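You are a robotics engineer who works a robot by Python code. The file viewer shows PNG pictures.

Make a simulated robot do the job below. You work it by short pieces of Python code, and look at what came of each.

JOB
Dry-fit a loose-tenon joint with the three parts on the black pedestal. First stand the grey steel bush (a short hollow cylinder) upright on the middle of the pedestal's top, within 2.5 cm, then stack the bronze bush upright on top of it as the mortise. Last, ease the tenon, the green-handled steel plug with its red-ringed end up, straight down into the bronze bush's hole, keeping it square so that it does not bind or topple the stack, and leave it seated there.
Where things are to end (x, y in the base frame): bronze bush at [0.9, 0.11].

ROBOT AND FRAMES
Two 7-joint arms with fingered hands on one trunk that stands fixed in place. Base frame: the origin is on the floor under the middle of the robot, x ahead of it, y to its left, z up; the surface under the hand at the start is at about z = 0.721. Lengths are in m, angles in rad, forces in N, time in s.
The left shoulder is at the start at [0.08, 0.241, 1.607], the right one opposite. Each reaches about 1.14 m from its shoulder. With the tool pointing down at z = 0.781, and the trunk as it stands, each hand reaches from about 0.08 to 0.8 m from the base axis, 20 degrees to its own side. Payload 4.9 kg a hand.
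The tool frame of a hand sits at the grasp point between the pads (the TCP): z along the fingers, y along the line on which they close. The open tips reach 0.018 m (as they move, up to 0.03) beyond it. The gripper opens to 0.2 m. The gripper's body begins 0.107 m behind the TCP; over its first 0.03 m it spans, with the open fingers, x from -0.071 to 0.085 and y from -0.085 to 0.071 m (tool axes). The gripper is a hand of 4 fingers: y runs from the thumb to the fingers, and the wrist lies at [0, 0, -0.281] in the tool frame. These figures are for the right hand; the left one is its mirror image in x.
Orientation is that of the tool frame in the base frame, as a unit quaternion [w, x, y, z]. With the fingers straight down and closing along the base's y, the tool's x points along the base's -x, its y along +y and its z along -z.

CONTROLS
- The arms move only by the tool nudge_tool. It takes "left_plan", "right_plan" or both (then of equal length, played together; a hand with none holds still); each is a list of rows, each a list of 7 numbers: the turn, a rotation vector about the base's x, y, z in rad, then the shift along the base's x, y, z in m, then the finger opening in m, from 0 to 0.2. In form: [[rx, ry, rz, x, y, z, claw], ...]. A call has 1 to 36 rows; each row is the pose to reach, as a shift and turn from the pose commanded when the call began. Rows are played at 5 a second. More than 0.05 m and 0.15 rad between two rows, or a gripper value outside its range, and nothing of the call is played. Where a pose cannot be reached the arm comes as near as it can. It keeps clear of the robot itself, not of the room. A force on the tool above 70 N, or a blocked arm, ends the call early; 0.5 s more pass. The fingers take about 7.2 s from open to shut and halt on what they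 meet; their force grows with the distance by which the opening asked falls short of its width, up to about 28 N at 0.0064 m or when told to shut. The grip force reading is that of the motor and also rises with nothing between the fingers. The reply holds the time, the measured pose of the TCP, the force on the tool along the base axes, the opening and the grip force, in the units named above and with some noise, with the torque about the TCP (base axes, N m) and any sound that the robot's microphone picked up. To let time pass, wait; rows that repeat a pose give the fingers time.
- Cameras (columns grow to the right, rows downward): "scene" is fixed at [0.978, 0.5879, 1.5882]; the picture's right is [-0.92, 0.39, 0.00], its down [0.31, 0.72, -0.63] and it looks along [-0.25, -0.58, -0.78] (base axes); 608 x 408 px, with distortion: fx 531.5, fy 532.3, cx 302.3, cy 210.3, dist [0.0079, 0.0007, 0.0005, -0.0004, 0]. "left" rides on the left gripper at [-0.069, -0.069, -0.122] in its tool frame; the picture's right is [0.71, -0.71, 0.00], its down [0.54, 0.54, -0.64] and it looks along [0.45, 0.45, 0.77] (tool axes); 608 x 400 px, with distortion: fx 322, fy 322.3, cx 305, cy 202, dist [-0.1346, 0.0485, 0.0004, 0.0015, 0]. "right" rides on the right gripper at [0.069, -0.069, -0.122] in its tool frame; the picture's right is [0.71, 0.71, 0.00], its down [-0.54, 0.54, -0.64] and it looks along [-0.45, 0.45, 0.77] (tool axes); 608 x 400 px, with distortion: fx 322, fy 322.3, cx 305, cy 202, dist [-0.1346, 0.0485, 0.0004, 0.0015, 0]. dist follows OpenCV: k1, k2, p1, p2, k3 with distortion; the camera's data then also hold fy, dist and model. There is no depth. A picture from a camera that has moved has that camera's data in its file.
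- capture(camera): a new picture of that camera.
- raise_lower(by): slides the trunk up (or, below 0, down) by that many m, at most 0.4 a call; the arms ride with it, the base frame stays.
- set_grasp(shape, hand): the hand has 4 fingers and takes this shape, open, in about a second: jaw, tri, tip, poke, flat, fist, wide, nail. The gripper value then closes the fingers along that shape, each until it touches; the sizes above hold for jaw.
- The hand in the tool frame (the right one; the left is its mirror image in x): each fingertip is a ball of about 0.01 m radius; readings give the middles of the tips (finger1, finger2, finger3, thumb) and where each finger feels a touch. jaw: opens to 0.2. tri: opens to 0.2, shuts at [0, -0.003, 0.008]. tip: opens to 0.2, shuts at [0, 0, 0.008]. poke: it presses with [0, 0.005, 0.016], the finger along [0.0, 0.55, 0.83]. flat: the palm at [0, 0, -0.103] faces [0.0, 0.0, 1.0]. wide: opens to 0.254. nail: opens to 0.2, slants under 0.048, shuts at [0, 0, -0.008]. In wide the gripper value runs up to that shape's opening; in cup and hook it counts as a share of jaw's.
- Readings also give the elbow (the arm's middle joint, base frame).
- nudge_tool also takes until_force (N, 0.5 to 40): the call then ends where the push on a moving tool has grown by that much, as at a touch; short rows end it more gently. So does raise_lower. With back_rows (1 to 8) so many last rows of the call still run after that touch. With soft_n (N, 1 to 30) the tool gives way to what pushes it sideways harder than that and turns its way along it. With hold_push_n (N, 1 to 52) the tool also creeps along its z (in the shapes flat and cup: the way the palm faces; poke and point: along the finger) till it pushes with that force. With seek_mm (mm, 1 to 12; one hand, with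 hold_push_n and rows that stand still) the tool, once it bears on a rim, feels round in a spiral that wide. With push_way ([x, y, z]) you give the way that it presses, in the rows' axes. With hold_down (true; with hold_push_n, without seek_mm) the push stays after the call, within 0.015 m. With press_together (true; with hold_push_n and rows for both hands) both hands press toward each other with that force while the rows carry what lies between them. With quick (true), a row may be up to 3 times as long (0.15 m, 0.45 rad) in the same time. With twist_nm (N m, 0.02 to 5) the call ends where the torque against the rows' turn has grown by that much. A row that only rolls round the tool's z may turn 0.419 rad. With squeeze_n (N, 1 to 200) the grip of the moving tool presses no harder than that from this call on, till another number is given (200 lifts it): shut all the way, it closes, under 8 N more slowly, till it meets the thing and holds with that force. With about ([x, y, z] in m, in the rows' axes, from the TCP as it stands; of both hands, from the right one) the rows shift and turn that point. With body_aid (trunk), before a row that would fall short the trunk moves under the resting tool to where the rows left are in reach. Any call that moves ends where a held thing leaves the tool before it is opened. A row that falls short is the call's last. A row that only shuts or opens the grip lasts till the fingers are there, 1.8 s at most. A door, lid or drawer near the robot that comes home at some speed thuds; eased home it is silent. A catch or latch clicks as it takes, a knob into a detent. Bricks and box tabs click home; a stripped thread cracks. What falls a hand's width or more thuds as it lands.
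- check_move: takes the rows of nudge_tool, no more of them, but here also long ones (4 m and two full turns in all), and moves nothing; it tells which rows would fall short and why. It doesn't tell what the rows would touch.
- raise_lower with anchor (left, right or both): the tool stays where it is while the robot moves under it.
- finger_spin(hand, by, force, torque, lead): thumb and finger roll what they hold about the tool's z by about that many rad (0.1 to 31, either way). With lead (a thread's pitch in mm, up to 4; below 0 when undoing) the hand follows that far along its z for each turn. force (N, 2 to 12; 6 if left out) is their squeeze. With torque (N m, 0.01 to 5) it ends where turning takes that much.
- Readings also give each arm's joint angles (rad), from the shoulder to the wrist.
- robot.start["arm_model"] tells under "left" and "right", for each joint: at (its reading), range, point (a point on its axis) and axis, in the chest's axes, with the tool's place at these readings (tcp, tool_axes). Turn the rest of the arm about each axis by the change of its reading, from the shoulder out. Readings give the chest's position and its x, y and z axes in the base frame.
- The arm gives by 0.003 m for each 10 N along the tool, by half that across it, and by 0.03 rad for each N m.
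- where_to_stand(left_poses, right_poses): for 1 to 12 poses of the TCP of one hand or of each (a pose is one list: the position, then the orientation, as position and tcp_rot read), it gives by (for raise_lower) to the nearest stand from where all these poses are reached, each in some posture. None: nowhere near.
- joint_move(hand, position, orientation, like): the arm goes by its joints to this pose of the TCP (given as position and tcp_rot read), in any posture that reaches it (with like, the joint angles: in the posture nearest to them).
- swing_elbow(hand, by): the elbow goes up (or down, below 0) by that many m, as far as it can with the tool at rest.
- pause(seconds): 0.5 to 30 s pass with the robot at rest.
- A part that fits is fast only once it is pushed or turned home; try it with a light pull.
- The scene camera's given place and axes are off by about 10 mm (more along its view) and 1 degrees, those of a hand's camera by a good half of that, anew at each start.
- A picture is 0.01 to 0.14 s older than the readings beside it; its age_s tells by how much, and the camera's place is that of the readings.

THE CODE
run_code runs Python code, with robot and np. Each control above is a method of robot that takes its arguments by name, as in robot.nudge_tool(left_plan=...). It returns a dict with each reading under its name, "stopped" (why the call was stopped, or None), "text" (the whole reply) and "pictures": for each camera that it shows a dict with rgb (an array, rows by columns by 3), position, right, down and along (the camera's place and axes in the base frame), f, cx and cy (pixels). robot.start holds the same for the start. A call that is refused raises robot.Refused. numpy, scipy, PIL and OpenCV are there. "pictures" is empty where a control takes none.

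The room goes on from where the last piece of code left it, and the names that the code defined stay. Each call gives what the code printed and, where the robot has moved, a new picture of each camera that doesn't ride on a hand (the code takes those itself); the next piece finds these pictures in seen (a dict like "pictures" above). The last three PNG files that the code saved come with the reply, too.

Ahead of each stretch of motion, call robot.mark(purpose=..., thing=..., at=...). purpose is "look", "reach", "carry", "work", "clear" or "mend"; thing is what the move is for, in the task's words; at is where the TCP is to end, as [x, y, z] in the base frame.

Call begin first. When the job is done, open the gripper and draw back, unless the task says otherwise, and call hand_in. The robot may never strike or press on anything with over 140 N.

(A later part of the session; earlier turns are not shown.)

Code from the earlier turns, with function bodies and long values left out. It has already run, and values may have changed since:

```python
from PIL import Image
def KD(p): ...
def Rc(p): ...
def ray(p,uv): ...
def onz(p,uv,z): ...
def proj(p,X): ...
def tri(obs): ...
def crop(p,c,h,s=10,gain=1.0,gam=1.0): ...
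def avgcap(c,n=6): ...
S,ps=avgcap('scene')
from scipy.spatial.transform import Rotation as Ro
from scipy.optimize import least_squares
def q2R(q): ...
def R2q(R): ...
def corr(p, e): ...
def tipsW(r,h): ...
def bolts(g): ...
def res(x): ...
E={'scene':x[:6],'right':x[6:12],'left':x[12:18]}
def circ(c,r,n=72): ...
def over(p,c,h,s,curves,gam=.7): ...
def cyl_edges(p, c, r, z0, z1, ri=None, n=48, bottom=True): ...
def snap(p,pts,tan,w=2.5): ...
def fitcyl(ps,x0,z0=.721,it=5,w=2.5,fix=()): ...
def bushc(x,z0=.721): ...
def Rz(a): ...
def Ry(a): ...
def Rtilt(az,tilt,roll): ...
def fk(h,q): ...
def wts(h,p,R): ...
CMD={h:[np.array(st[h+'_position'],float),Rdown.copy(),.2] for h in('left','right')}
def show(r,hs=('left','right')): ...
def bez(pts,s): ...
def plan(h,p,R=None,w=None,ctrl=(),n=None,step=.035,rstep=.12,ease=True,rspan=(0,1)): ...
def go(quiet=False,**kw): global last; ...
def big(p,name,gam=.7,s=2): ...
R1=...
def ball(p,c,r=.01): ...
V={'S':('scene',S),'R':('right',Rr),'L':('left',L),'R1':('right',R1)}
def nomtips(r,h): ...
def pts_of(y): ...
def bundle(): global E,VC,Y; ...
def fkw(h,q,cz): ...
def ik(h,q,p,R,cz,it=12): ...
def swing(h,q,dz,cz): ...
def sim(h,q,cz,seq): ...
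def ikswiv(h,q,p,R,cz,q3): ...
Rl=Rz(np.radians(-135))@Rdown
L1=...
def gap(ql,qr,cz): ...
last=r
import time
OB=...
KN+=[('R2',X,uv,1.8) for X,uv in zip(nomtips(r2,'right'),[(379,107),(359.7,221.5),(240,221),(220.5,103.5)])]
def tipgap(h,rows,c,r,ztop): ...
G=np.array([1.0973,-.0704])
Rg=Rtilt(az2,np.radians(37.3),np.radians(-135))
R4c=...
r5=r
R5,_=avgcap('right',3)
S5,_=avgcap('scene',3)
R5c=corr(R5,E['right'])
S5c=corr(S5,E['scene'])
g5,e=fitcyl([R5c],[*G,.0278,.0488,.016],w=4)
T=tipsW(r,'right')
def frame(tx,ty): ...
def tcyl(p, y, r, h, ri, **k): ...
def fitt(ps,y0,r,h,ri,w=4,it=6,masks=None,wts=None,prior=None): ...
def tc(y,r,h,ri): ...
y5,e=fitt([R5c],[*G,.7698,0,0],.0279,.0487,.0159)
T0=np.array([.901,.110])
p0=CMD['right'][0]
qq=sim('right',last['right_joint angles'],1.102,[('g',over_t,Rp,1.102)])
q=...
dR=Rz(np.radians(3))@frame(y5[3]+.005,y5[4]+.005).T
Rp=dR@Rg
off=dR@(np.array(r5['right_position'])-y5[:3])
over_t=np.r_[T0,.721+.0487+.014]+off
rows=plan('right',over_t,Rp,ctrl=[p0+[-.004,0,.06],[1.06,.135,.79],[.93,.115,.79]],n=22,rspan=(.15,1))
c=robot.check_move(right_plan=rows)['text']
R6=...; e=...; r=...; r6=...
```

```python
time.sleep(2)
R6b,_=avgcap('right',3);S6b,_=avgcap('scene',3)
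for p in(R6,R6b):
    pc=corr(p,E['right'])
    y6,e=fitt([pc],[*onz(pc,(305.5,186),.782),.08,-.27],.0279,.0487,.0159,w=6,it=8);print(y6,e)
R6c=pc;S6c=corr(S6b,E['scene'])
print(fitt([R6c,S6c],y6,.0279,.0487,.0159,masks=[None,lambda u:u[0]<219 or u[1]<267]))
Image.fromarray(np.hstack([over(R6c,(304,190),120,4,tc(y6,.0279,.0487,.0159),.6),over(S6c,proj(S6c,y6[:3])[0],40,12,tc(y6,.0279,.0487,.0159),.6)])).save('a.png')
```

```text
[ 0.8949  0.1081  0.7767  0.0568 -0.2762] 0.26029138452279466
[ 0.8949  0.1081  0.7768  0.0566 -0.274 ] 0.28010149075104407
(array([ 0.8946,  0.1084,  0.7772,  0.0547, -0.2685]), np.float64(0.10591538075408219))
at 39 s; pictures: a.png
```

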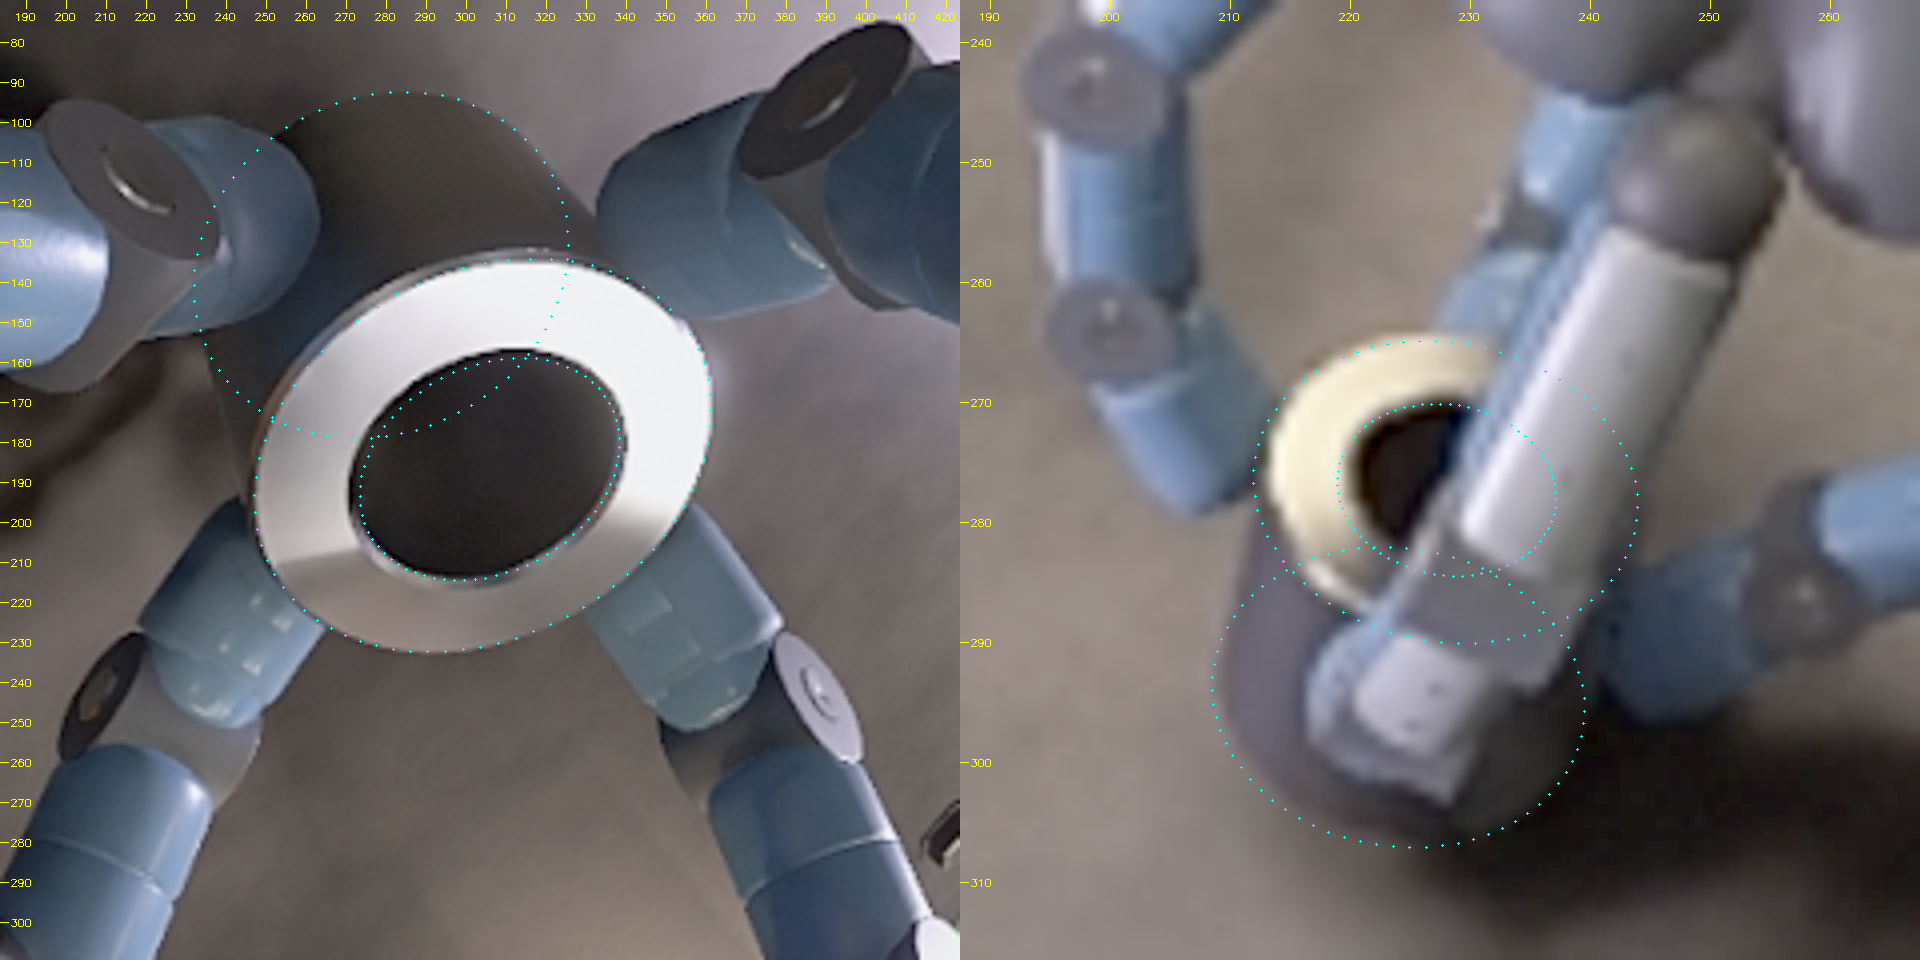

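```python
y6=np.array([.8947,.1083,.777,.0555,-.272])
dR=frame(y6[3],y6[4]).T
Rp2=dR@CMD['right'][1]
off=dR@(np.array(r6['right_position'])-y6[:3])
tg=np.r_[T0+[.001,0],.721+.0487+.005]+off
p0=CMD['right'][0]
rows=plan('right',tg,Rp2,ctrl=[(p0+tg)/2+[0,0,.007]],n=8)
for i in range(1,10): rows.append(rows[7][:5]+[rows[7][5]-.001*i,rows[7][6]])
c=robot.check_move(right_plan=rows)['text'];print(c)
if 'would fall short' not in c:
    robot.mark(purpose='carry',thing='grey steel bush',at=list(map(float,tg-[0,0,.005])))
    r=go(right_plan=rows,until_force=5);r7=r
    R7,_=avgcap('right',3);S7,_=avgcap('scene',3)
    R7c=corr(R7,E['right']);S7c=corr(S7,E['scene'])
    y7,e=fitt([R7c],[*(np.array(r['right_position'])-off),0,0],.0279,.0487,.0163,w=6);print('held',y7,e)
    Image.fromarray(np.hstack([over(R7c,(304,190),120,4,tc(y7,.0279,.0487,.0159),.6),over(S7c,proj(S7c,y7[:3])[0],40,12,tc(y7,.0279,.0487,.0159),.6)])).save('a.png')
```

```text
every row is in reach
right fingertips at the last pose, as now bent (base frame): [[0.918, 0.141, 0.762], [0.929, 0.093, 0.762], [0.882, 0.082, 0.746], [0.871, 0.13, 0.746]]
t 43.4 stopped: stopped in row 17 (right hand): the force on the tool changed by as much as was asked; the commanded pose now lies on the row's line, as far along as the tool got chest [0.0066, 0.0004, 1.1029]
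   right_position: [0.8988, 0.1101, 0.7617]
   right_tcp_rot: [0.041, 0.865, 0.479, 0.145]
   right_contact_force: [-0.6, -0.6, -4.5]
   right_moment: [0.03, 0.05, 0.03]
   right_width: 0.0643
   right_grip_force: 23.9
   right_shape: jaw
   right_fingertips: [[0.0354, 0.0005, 0.0051], [-0.0003, 0.0346, 0.0048], [-0.0354, 0.0001, 0.005], [0.0004, -0.036, 0.0053]]
   right_touch: [[0.0289, 0.0005, 0.0045], [0.0014, 0.0288, 0.0044], [-0.0283, -0.0001, 0.0054], [-0.0008, -0.0293, 0.0073]]
   right_joint angles: [-0.473, 1.04, 0.112, 0.935, -0.148, -1.665, 0.927]
   right_elbow: [0.442, -0.0586, 0.9099]
   right joints allow a turn about the tool's z of: [2.269, -4.363]
   trunk travel left (down, up): [-0.121, 0.719]
   stopped in row 17 (right hand): the force on the tool changed by as much as was asked; the commanded pose now lies on the row's line, as far along as the tool got
cmd right [0.8988 0.1101 0.7617] err [0. 0. 0.] roterr [0. 0. 0.]
held [ 0.9026  0.1074  0.7677  0.009  -0.0012] 0.4250868700181852
at 43 s; pictures: scene, a.png
```

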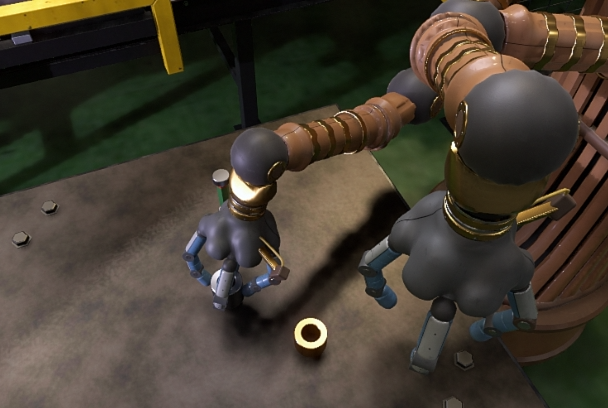

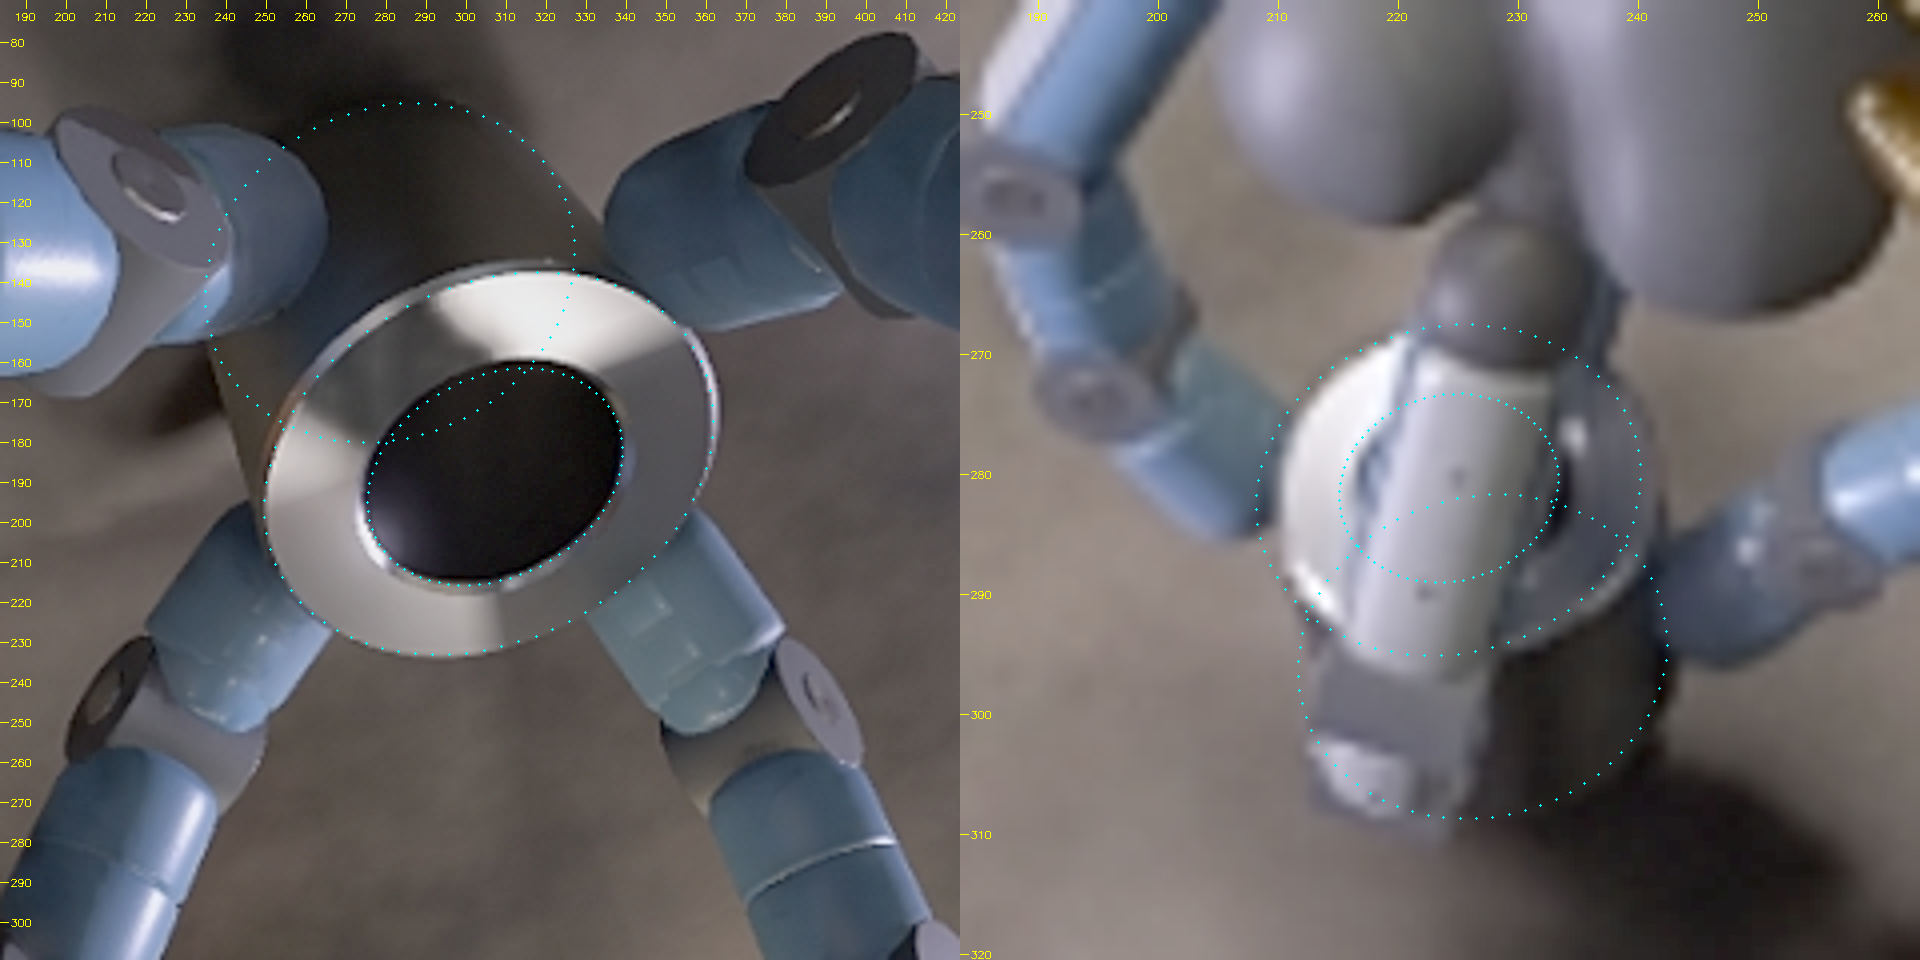

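```python
away=np.array([.95,-.37,.94])
robot.mark(purpose='clear',thing='grey steel bush',at=list(map(float,away)))
r=go(right_plan=[[0,0,0,0,0,-.0006,.088]]*5);r8=r
R8,_=avgcap('right',3);R8c=corr(R8,E['right'])
g8,e=fitcyl([R8c],[.9015,.109,.0279,.0487,.016],w=5);print(g8,e)
Image.fromarray(over(R8c,(304,190),120,4,bushc(g8),.6)).save('a.png')
p0=CMD['right'][0]
Ra=Rtilt(np.radians(-8),np.radians(24),np.radians(-135))
rr=plan('right',away,Ra,ctrl=[p0+[0,0,.2],[.95,.06,.98]],n=20,rspan=(.12,1))
Bz=np.array([Y[10],Y[11]])
hb=np.r_[Bz,.80]
rl=plan('left',hb,Rl,.084,ctrl=[hb+[0,0,.12]],n=16)
rl=[[0,0,0,0,0,0,.084]]*8+rl; rr=rr+[rr[-1]]*4
def simrows(rl,rr):
    qs={h:last[h+'_joint angles'] for h in CMD}
    pg=np.array([[.849,-.051,z] for z in np.linspace(.72,.859,15)])
    for i in range(0,len(rl),2):
        for h,rows in(('left',rl),('right',rr)):
            qs[h],e=ik(h,qs[h],CMD[h][0]+rows[i][3:6],Ro.from_rotvec(rows[i][:3]).as_matrix()@CMD[h][1],1.102)
        p,R,pt=fkw('right',qs['right'],1.102)
        print(i,'gap %.3f'%gap(qs['left'],qs['right'],1.102),'q6 %.2f %.2f'%(qs['left'][5],qs['right'][5]),p,'plug %.3f'%np.linalg.norm(pg-p,axis=1).min())
simrows(rl,rr);print(tipgap('right',rr,g8[:2],.028,.77))
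print(robot.check_move(left_plan=rl,right_plan=rr)['text'])
```

```text
t 45.5 stopped: None chest [0.0062, 0.0003, 1.103]
   right_position: [0.9004, 0.1106, 0.7622]
   right_tcp_rot: [0.042, 0.865, 0.477, 0.147]
   right_contact_force: [-0.4, 1.1, 0.0]
   right_mean force: [-0.16, -0.15, 0.16]
   right_moment: [0.01, -0.01, -0.04]
   right_width: 0.0886
   right_grip_force: 0.1
   right_shape: jaw
   right_fingertips: [[0.053, -0.0003, 0.0084], [-0.0004, 0.0535, 0.0072], [-0.0541, 0.0003, 0.0079], [-0.0005, -0.053, 0.0076]]
   right_joint angles: [-0.473, 1.04, 0.11, 0.932, -0.148, -1.658, 0.927]
   right_elbow: [0.442, -0.0586, 0.9099]
   right joints allow a turn about the tool's z of: [2.269, -4.363]
   trunk travel left (down, up): [-0.121, 0.719]
cmd right [0.8988 0.1101 0.7611] err [0.0016 0.0005 0.0011] roterr [ 0.0008 -0.0046 -0.0036]
[0.9003 0.1117 0.0269 0.0502 0.0157] 0.6902939501705692
0 gap 0.244 q6 -1.99 -1.66 [0.8988 0.1101 0.766 ] plug 0.169
2 gap 0.224 q6 -1.99 -1.71 [0.8997 0.109  0.8046] plug 0.168
4 gap 0.195 q6 -1.99 -1.79 [0.9062 0.0969 0.8754] plug 0.159
6 gap 0.193 q6 -1.99 -1.85 [0.9206 0.0494 0.9323] plug 0.143
8 gap 0.224 q6 -1.99 -1.89 [ 0.933  -0.0236  0.953 ] plug 0.129
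10 gap 0.250 q6 -1.98 -1.92 [ 0.9409 -0.1003  0.9571] plug 0.143
12 gap 0.270 q6 -1.95 -1.92 [ 0.9458 -0.1774  0.9549] plug 0.186
14 gap 0.285 q6 -1.91 -1.91 [ 0.9486 -0.2545  0.9499] plug 0.244
16 gap 0.294 q6 -1.87 -1.88 [ 0.9498 -0.3267  0.9439] plug 0.306
18 gap 0.294 q6 -1.83 -1.86 [ 0.95   -0.3652  0.9404] plug 0.340
20 gap 0.286 q6 -1.78 -1.86 [ 0.95 -0.37  0.94] plug 0.344
22 gap 0.283 q6 -1.74 -1.86 [ 0.95 -0.37  0.94] plug 0.344
0.013327585967799439
every row is in reach
left fingertips at the last pose, as now bent (base frame): [[0.762, 0.212, 0.792], [0.836, 0.212, 0.792], [0.836, 0.285, 0.792], [0.762, 0.285, 0.792]]
right fingertips at the last pose, as now bent (base frame): [[0.993, -0.338, 0.949], [0.983, -0.412, 0.949], [0.914, -0.403, 0.918], [0.926, -0.329, 0.918]]
at 46 s; pictures: scene, a.png
```

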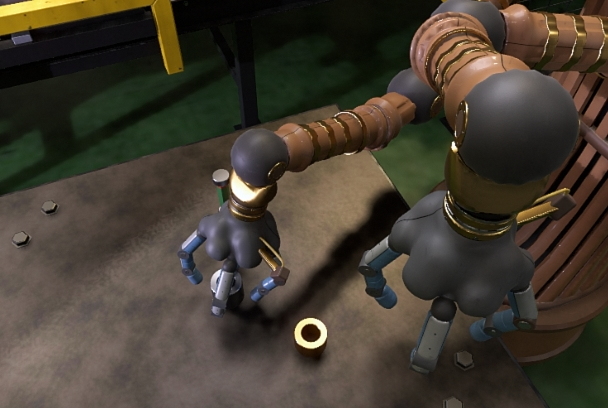

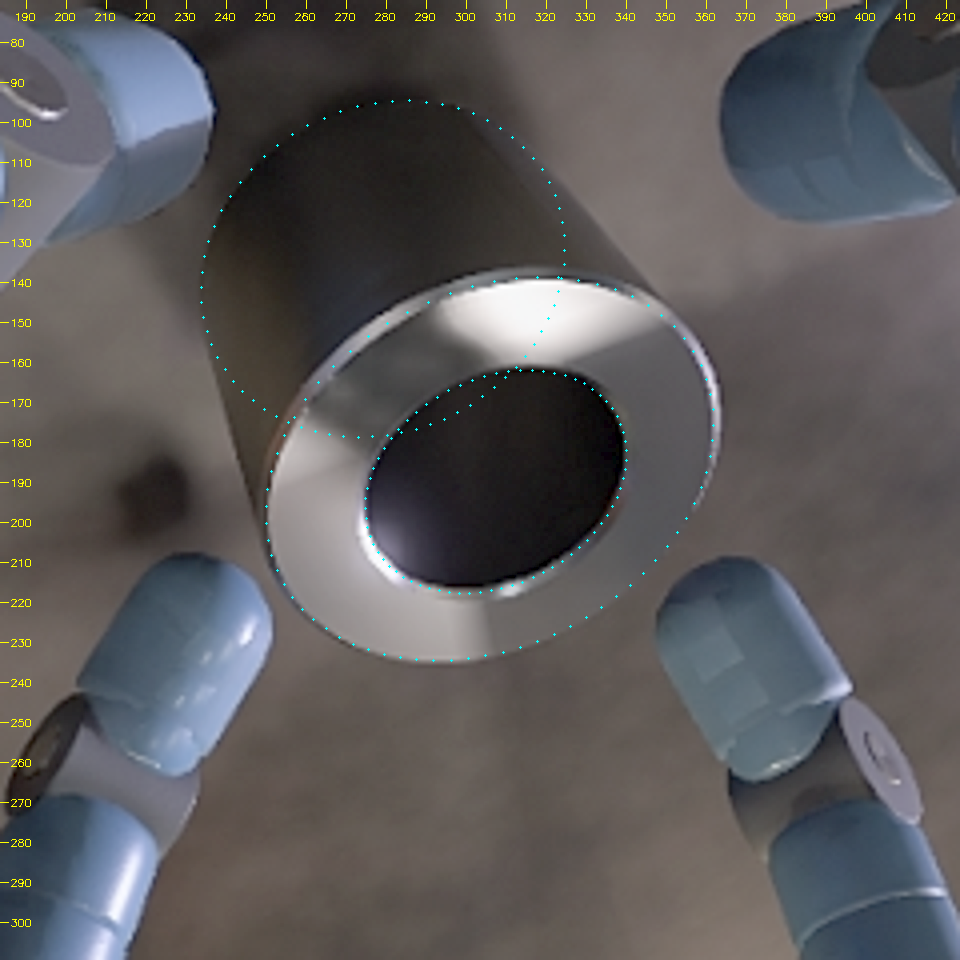

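```python
yy=tri([(corr(S,E['scene']),(174,72)),(corr(R1,E['right']),(135,323))]);print('yellow post',yy)
if yy[0][1]<-.7:
    r=go(left_plan=rl,right_plan=rr);l2=r
    L2,_=avgcap('left',3);S9,_=avgcap('scene',4)
    L2c=corr(L2,E['left']);S9c=corr(S9,E['scene'])
    bx=[*Bz,.0279,.033,.016]
    Image.fromarray(np.hstack([over(L2c,(304,150),120,4,bushc(bx)+[ball(L2c,t) for t in nomtips(r,'left')],.7),over(S9c,(226,288),40,12,bushc([.901,.11,.0279,.0487,.016]),.7)])).save('a.png')
    big(L2,'b.png')
```

```text
yellow post (array([ 0.775 , -0.9739,  0.4133]), [np.float64(0.0012793551933443234), np.float64(0.001279355193344676)])
t 51.5 stopped: None chest [0.0057, -0.0012, 1.102]
   left_position: [0.7986, 0.2487, 0.8003]
   left_tcp_rot: [0.0, 0.924, 0.383, -0.003]
   left_contact_force: [-0.4, 0.2, -0.7]
   left_moment: [-0.05, 0.0, 0.0]
   left_width: 0.0842
   left_grip_force: 0.1
   left_shape: jaw
   left_fingertips: [[-0.0523, 0.0004, 0.0076], [0.0001, 0.0525, 0.0084], [0.0514, 0.0001, 0.008], [0.0004, -0.0519, 0.0076]]
   left_joint angles: [-0.653, 1.538, 1.569, 1.395, -1.534, -1.567, -1.527]
   left_elbow: [0.461, 0.0014, 1.0889]
   right_position: [0.9512, -0.3706, 0.9414]
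   right_tcp_rot: [0.094, 0.928, 0.309, 0.187]
   right_contact_force: [0.2, -0.6, 0.0]
   right_moment: [0.01, 0.0, -0.01]
   right_width: 0.0887
   right_grip_force: 0.1
   right_shape: jaw
   right_fingertips: [[0.053, -0.0003, 0.0084], [-0.0004, 0.0535, 0.0072], [-0.0541, 0.0003, 0.0079], [-0.0005, -0.053, 0.0076]]
   right_joint angles: [0.038, 1.154, 0.206, 1.168, -0.188, -1.871, 0.67]
   right_elbow: [0.5049, -0.2673, 0.9563]
   left joints allow a turn about the tool's z of: [1.396, -4.363]
   right joints allow a turn about the tool's z of: [2.618, -4.189]
   trunk travel left (down, up): [-0.121, 0.719]
cmd left [0.7993 0.2491 0.8   ] err [-0.0007 -0.0004  0.0003] roterr [-0.0023  0.0055  0.0005]
cmd right [ 0.95 -0.37  0.94] err [ 0.0012 -0.0006  0.0014] roterr [-0.0011 -0.0026 -0.0031]
at 52 s; pictures: scene, a.png, b.png
```

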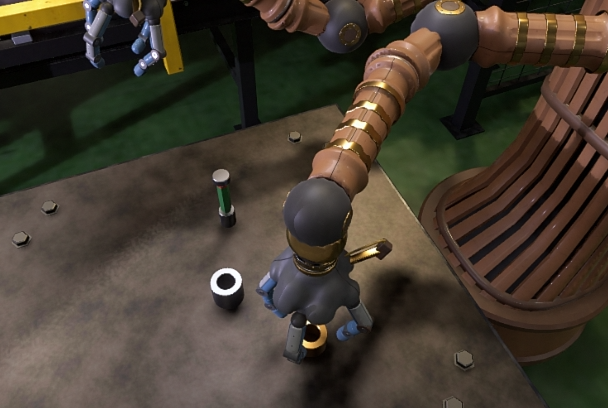

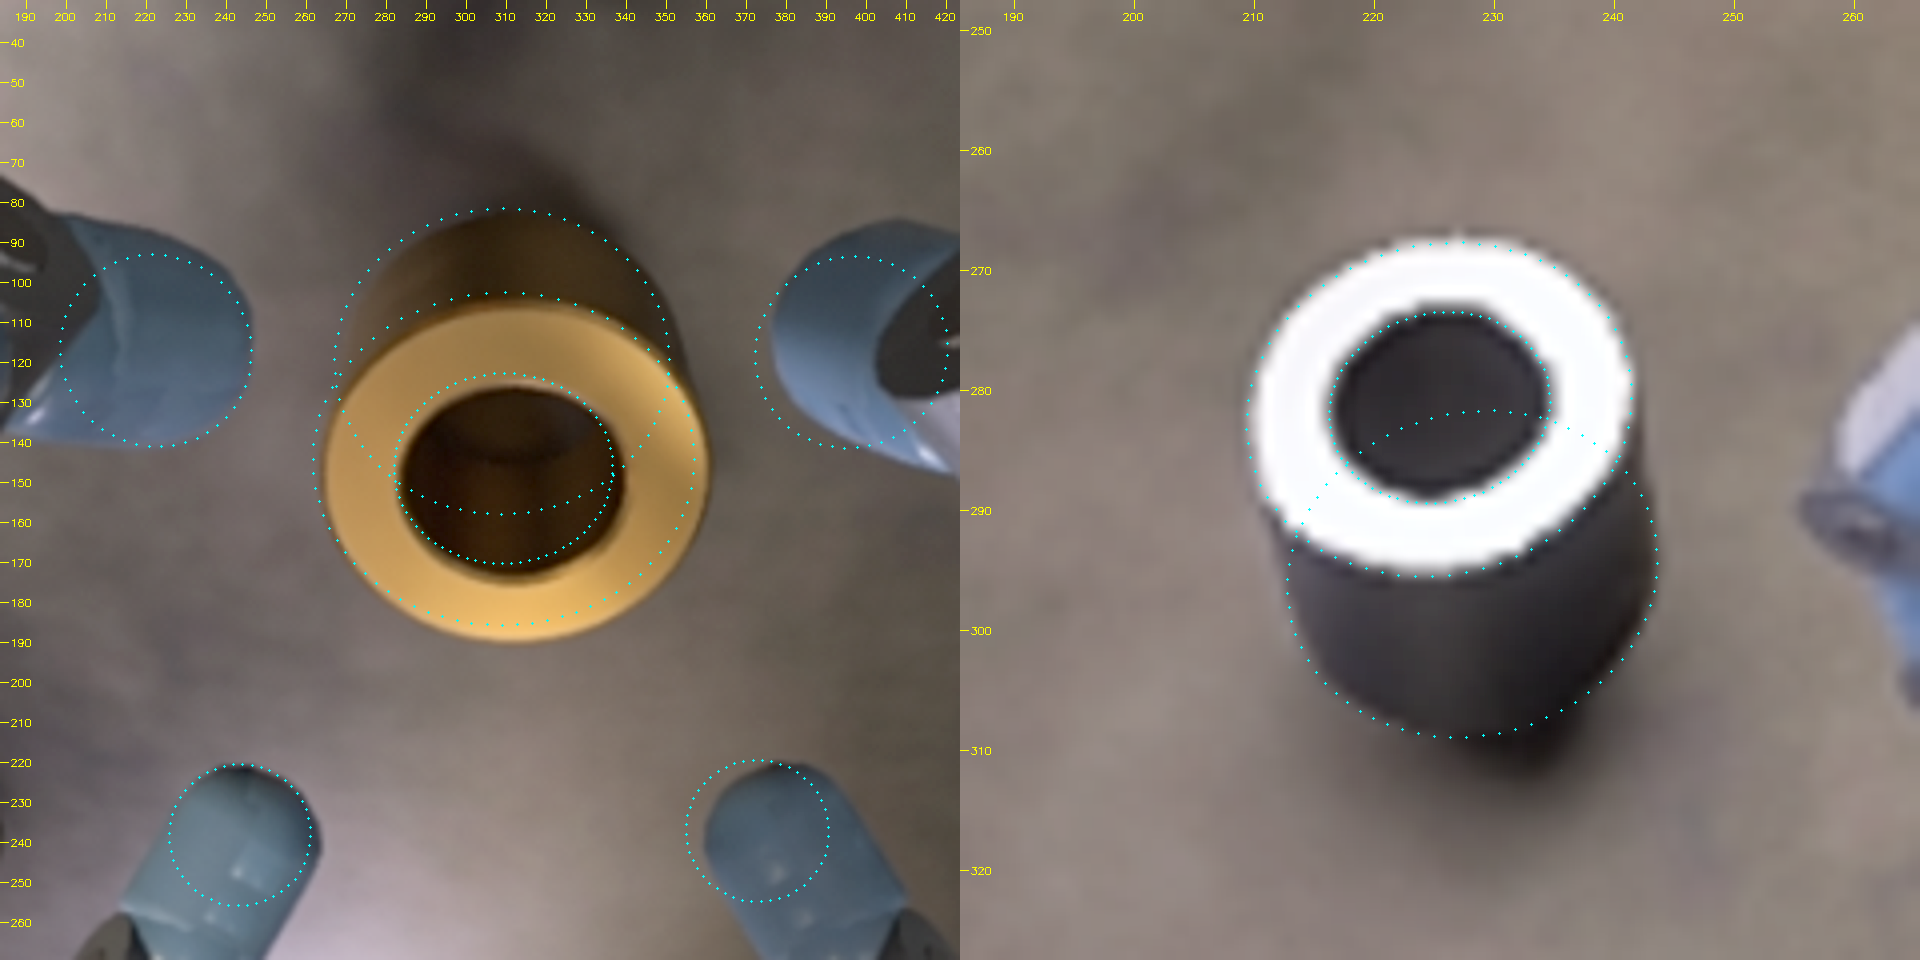

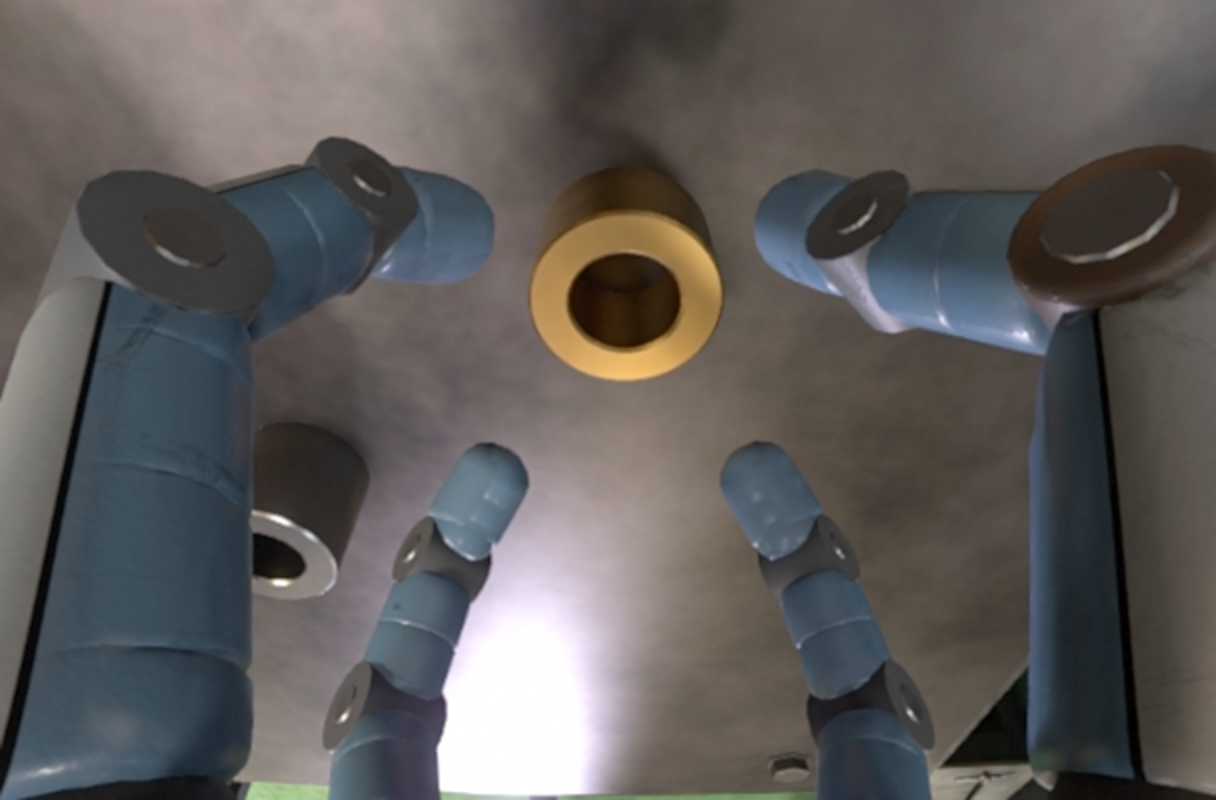

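```python
b2,e=fitcyl([L2c],[.8005,.2505,.0279,.035,.016],w=4);print(b2,e)
g9,e=fitcyl([S9c],[.901,.11,.0279,.0487,.016]);print(g9,e)
# drop the observations of the bush's passing place; G is now the placed grey bush
OB=[o for o in OB if o[1] not in('Gt','Gb')]
V['L1']=('left',L1);V['L2']=('left',L2);V['R8']=('right',R8)
yG,e=fitt([L2c],[.901,.11,.77,0,0],.0279,.0487,.016,masks=[lambda u:u[0]>130],prior=lambda z:np.array([z[3]*1e3,z[4]*1e3,(z[2]-.77)*1e5]));print(yG,e)
OB+=[('S','Gt',tuple(proj(S9c,[*g9[:2],.721+g9[3]])[0]),.3),('S','Gb',tuple(proj(S9c,[*g9[:2],.721])[0]),.5),
     ('R8','Gt',tuple(proj(R8c,[*g8[:2],.721+g8[3]])[0]),.8),('R8','Gb',tuple(proj(R8c,[*g8[:2],.721])[0]),1.5),
     ('L2','bt',tuple(proj(L2c,[*b2[:2],.721+b2[3]])[0]),.5),('L2','bb',tuple(proj(L2c,[*b2[:2],.721])[0]),.8),
     ('L2','Gt',tuple(proj(L2c,yG[:3])[0]),.8),
     ('L1',(1,1,0),(331,271),.7),('L1',(1,1,1),(303.2,287.6),.7),('L2',(1,1,0),(395,386.8),1.)]
uvt=[(222.5,115),(245.5,239),(377.3,238.3),(400.5,113)]
KN+=[('L2',X,uv,1.8) for X,uv in zip(nomtips(l2,'left'),uvt)]
print(proj(L2c,nomtips(l2,'left')))
bundle()
L2c=corr(L2,E['left'])
b2,e=fitcyl([L2c],b2,w=4);print(b2,e)
Image.fromarray(over(L2c,(260,190),150,4,bushc(b2)+bushc([*Y[17:19],.0279,.049,.016])+[ball(L2c,t) for t in nomtips(l2,'left')],.7)).save('a.png')
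```

```text
[0.7994 0.2508 0.0274 0.0376 0.0167] 0.42855720383924184
[0.9009 0.1105 0.0274 0.0507 0.0163] 0.2680859680989767
[0.9059 0.1097 0.77   0.0001 0.    ] 0.06214769748038053
[[222.698  117.4771]
 [243.6051 238.2394]
 [372.8148 237.2144]
 [396.1135 117.867 ]]
cost 672.483146954227 n 106 max 23.231819957513267 72
{'scene': array([ 0.0137,  0.0112, -0.0008,  0.0128, -0.0026, -0.0021]), 'right': array([ 0.0024,  0.0051,  0.0015,  0.0038, -0.0055, -0.0043]), 'left': array([-0.0031,  0.0017,  0.0013, -0.002 ,  0.0025,  0.0379])}
ped [ 0.9099  0.1081 -0.0136  0.3332  0.33    0.0593  0.7286] [0.0006 0.0006 0.0015 0.0006 0.0005 0.0003 0.001 ]
plug [ 0.8506 -0.0516  0.8567] [0.0006 0.0007 0.001 ]
bronze [0.7999 0.2512 0.752 ] [0.0006 0.0005 0.001 ]
grey [ 1.0319 -0.0318  0.772 ] [0.0007 0.0007 0.0008]
top [0.7192] [0.0009]
G [0.9044 0.1131] [0.0006 0.0007]
B [0.9  0.11] [0.1 0.1]
{'R': array([ 0.0009, -0.0005,  0.0001, -0.0023, -0.0002, -0.0007]), 'L': array([ 0.0006, -0.0005,  0.    , -0.0016, -0.0016, -0.0025]), 'R1': array([ 0.0005,  0.0005, -0.0004,  0.0018, -0.0023, -0.0006]), 'R2': array([-0.0001,  0.0004,  0.    ,  0.0013,  0.0004, -0.0005]), 'L1': array([-0.0024,  0.0009, -0.0002,  0.0059,  0.0156, -0.0042]), 'L2': array([ 0.0009, -0.0015, -0.0009, -0.0056, -0.0133,  0.0112]), 'R8': array([ 0.0022, -0.0005, -0.0001, -0.0009, -0.0029, -0.0002])}
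[0.7989 0.2484 0.0275 0.0384 0.0167] 0.45633674610761643
at 52 s; pictures: a.png
```

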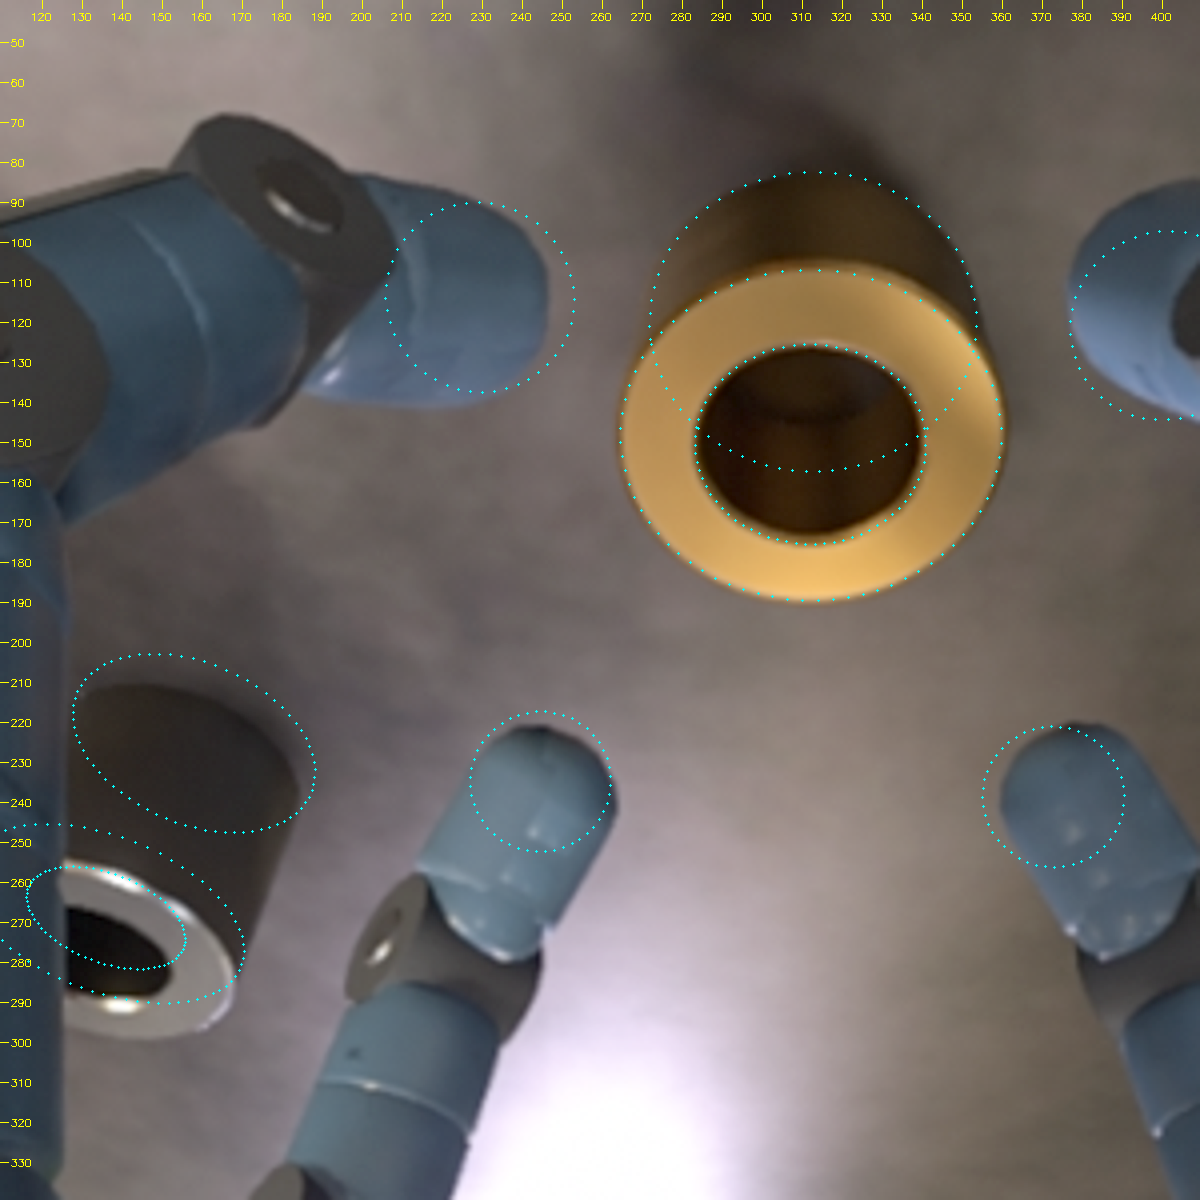

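```python
OB[36]=('L2',(1,1,1),(395,386.8),1.)
bundle()
L2c=corr(L2,E['left'])
b2,e=fitcyl([L2c],[.7995,.2505,.0275,.037,.0167],w=4);print(b2,e)
Pn=pts_of(Y)
for v,k,uv,s in OB:
    d=(proj(VC[v],Pn[k])[0]-uv)
    if np.abs(d/s).max()>1.5: print(v,k,d)
Image.fromarray(over(L2c,(260,190),150,3,bushc(b2)+bushc([*Y[17:19],.0279,.049,.016])+[ball(L2c,t) for t in nomtips(l2,'left')],.7)).save('a.png')
```

```text
cost 30.765136879838405 n 106 max 1.881469637122992 136
{'scene': array([ 0.009 ,  0.009 ,  0.0012,  0.0129, -0.0082,  0.0057]), 'right': array([ 0.0007,  0.0055,  0.0018,  0.0017, -0.0111,  0.003 ]), 'left': array([-0.0015,  0.0007,  0.0065,  0.0019,  0.0132, -0.007 ])}
ped [ 0.9047  0.111  -0.0015  0.3298  0.33    0.06    0.7313] [0.0006 0.0006 0.0015 0.0006 0.0005 0.0003 0.001 ]
plug [ 0.8495 -0.0507  0.8592] [0.0006 0.0007 0.001 ]
bronze [0.8004 0.2498 0.7559] [0.0006 0.0005 0.001 ]
grey [ 1.0297 -0.0305  0.7706] [0.0007 0.0007 0.0008]
top [0.7206] [0.0009]
G [0.9013 0.1104] [0.0006 0.0007]
B [0.9  0.11] [0.1 0.1]
{'R': array([-0.0001,  0.0001, -0.0001,  0.0007, -0.0002, -0.0001]), 'L': array([ 0.0001, -0.0001, -0.    , -0.0005, -0.0005, -0.0001]), 'R1': array([ 0.0001, -0.0002, -0.0002, -0.0008, -0.0008,  0.0001]), 'R2': array([-0.0001,  0.0001,  0.    ,  0.0002,  0.0005, -0.0001]), 'L1': array([-0.0002,  0.0002, -0.    ,  0.0014,  0.0012, -0.0004]), 'L2': array([ 0.0002, -0.0006,  0.    , -0.0014, -0.0002, -0.    ]), 'R8': array([ 0.0003,  0.0004,  0.    ,  0.0006, -0.0004, -0.    ])}
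[0.8004 0.2494 0.027  0.0371 0.0165] 0.4142099980165719
at 52 s; pictures: a.png
```

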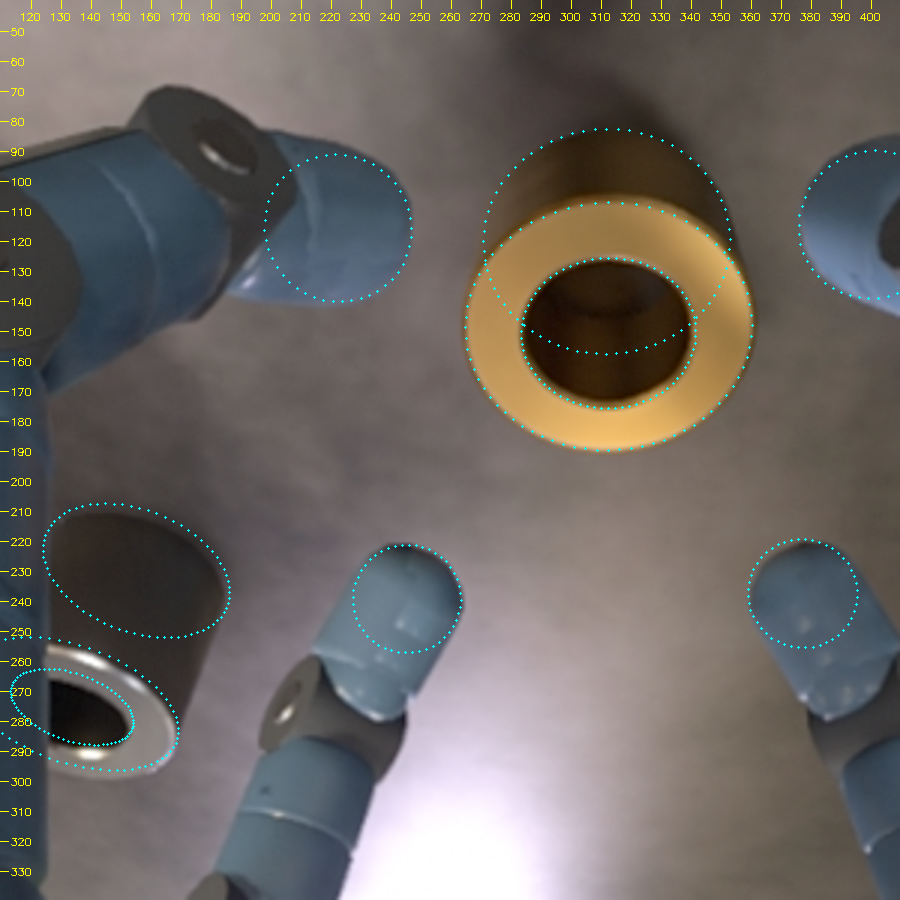

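```python
Bz=np.array([.8004,.2496])
def meas(h='left'): return np.array(last[h+'_position']),q2R(last[h+'_tcp_rot'])
tg=np.r_[Bz,.748]+[.0006,.0003,0]
robot.mark(purpose='reach',thing='bronze bush',at=list(map(float,tg)))
Rl2=Ro.from_rotvec([.002,-.004,0]).as_matrix()@Rl
r=go(left_plan=plan('left',tg,Rl2,.07,n=6));l3=r
L3,_=avgcap('left',3);L3c=corr(L3,E['left'])
b3,e=fitcyl([L3c],b2,w=5);print(b3,e,meas()[0])
im=[over(L3c,(310,200),110,4,bushc(b3))]
if np.linalg.norm(b3[:2]-meas()[0][:2])<.003 and e<1 and r['stopped'] is None:
    r=go(left_plan=[[0,0,0,0,0,0,.04]]*6,squeeze_n=18);l4=r
    L4,_=avgcap('left',3);L4c=corr(L4,E['left'])
    print(fitt([L3c],[*b3[:2],.721+b3[3],0,0],b3[2],b3[3],b3[4]))
    y4,e=fitt([L4c],[*b3[:2],.721+b3[3],0,0],b3[2],b3[3],b3[4],w=6);print(y4,e)
    im.append(over(L4c,(310,200),110,4,tc(y4,b3[2],b3[3],b3[4])))
Image.fromarray(np.hstack(im)).save('a.png')
```

```text
t 53.1 stopped: None chest [0.0068, -0.0003, 1.1033]
   left_position: [0.8027, 0.2494, 0.7479]
   left_tcp_rot: [0.0, 0.924, 0.383, -0.003]
   left_contact_force: [-0.5, -1.0, -0.2]
   left_moment: [0.04, -0.03, -0.03]
   left_width: 0.0685
   left_grip_force: 0.0
   left_shape: jaw
   left_fingertips: [[-0.0455, -0.0004, 0.0079], [0.0012, 0.0457, 0.0088], [0.0442, -0.0003, 0.0082], [0.0001, -0.0443, 0.0086]]
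   left_joint angles: [-0.642, 1.477, 1.609, 1.367, -1.484, -1.513, -1.513]
   left_elbow: [0.4606, 0.0086, 1.0607]
   left joints allow a turn about the tool's z of: [1.396, -4.363]
   trunk travel left (down, up): [-0.121, 0.719]
cmd left [0.801  0.2499 0.748 ] err [ 0.0017 -0.0005 -0.0001] roterr [-0.0043  0.0095  0.0005]
[0.8021 0.2496 0.0273 0.0366 0.0169] 0.3375692249743073 [0.8027 0.2494 0.7479]
t 55.7 stopped: None chest [0.0072, -0.0001, 1.1032]
   left_position: [0.8028, 0.2501, 0.7473]
   left_tcp_rot: [0.0, 0.924, 0.383, -0.003]
   left_contact_force: [-0.1, 0.5, -0.9]
   left_mean force: [-0.05, 0.31, 0.08]
   left_moment: [0.0, 0.0, 0.03]
   left_width: 0.0556
   left_grip_force: 18.3
   left_shape: jaw
   left_fingertips: [[-0.0349, -0.0003, 0.0064], [0.0, 0.0341, 0.0055], [0.0344, -0.0007, 0.0062], [-0.0002, -0.0359, 0.0068]]
   left_touch: [[-0.0292, -0.0001, 0.0077], [-0.0001, 0.0269, 0.0062], [0.0274, -0.0005, 0.0057], [-0.0014, -0.0292, 0.0075]]
   left_joint angles: [-0.642, 1.477, 1.609, 1.367, -1.482, -1.513, -1.513]
   left_elbow: [0.4606, 0.0086, 1.0607]
   left joints allow a turn about the tool's z of: [1.396, -4.363]
   trunk travel left (down, up): [-0.121, 0.719]
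cmd left [0.801  0.2499 0.748 ] err [ 0.0018  0.0002 -0.0007] roterr [-0.0043  0.0095  0.0005]
(array([0.8021, 0.2496, 0.7576, 0.0034, 0.0014]), np.float64(0.10409712633294918))
[ 0.8034  0.25    0.7563  0.0005 -0.008 ] 0.11649396208561465
at 56 s; pictures: scene, a.png
```

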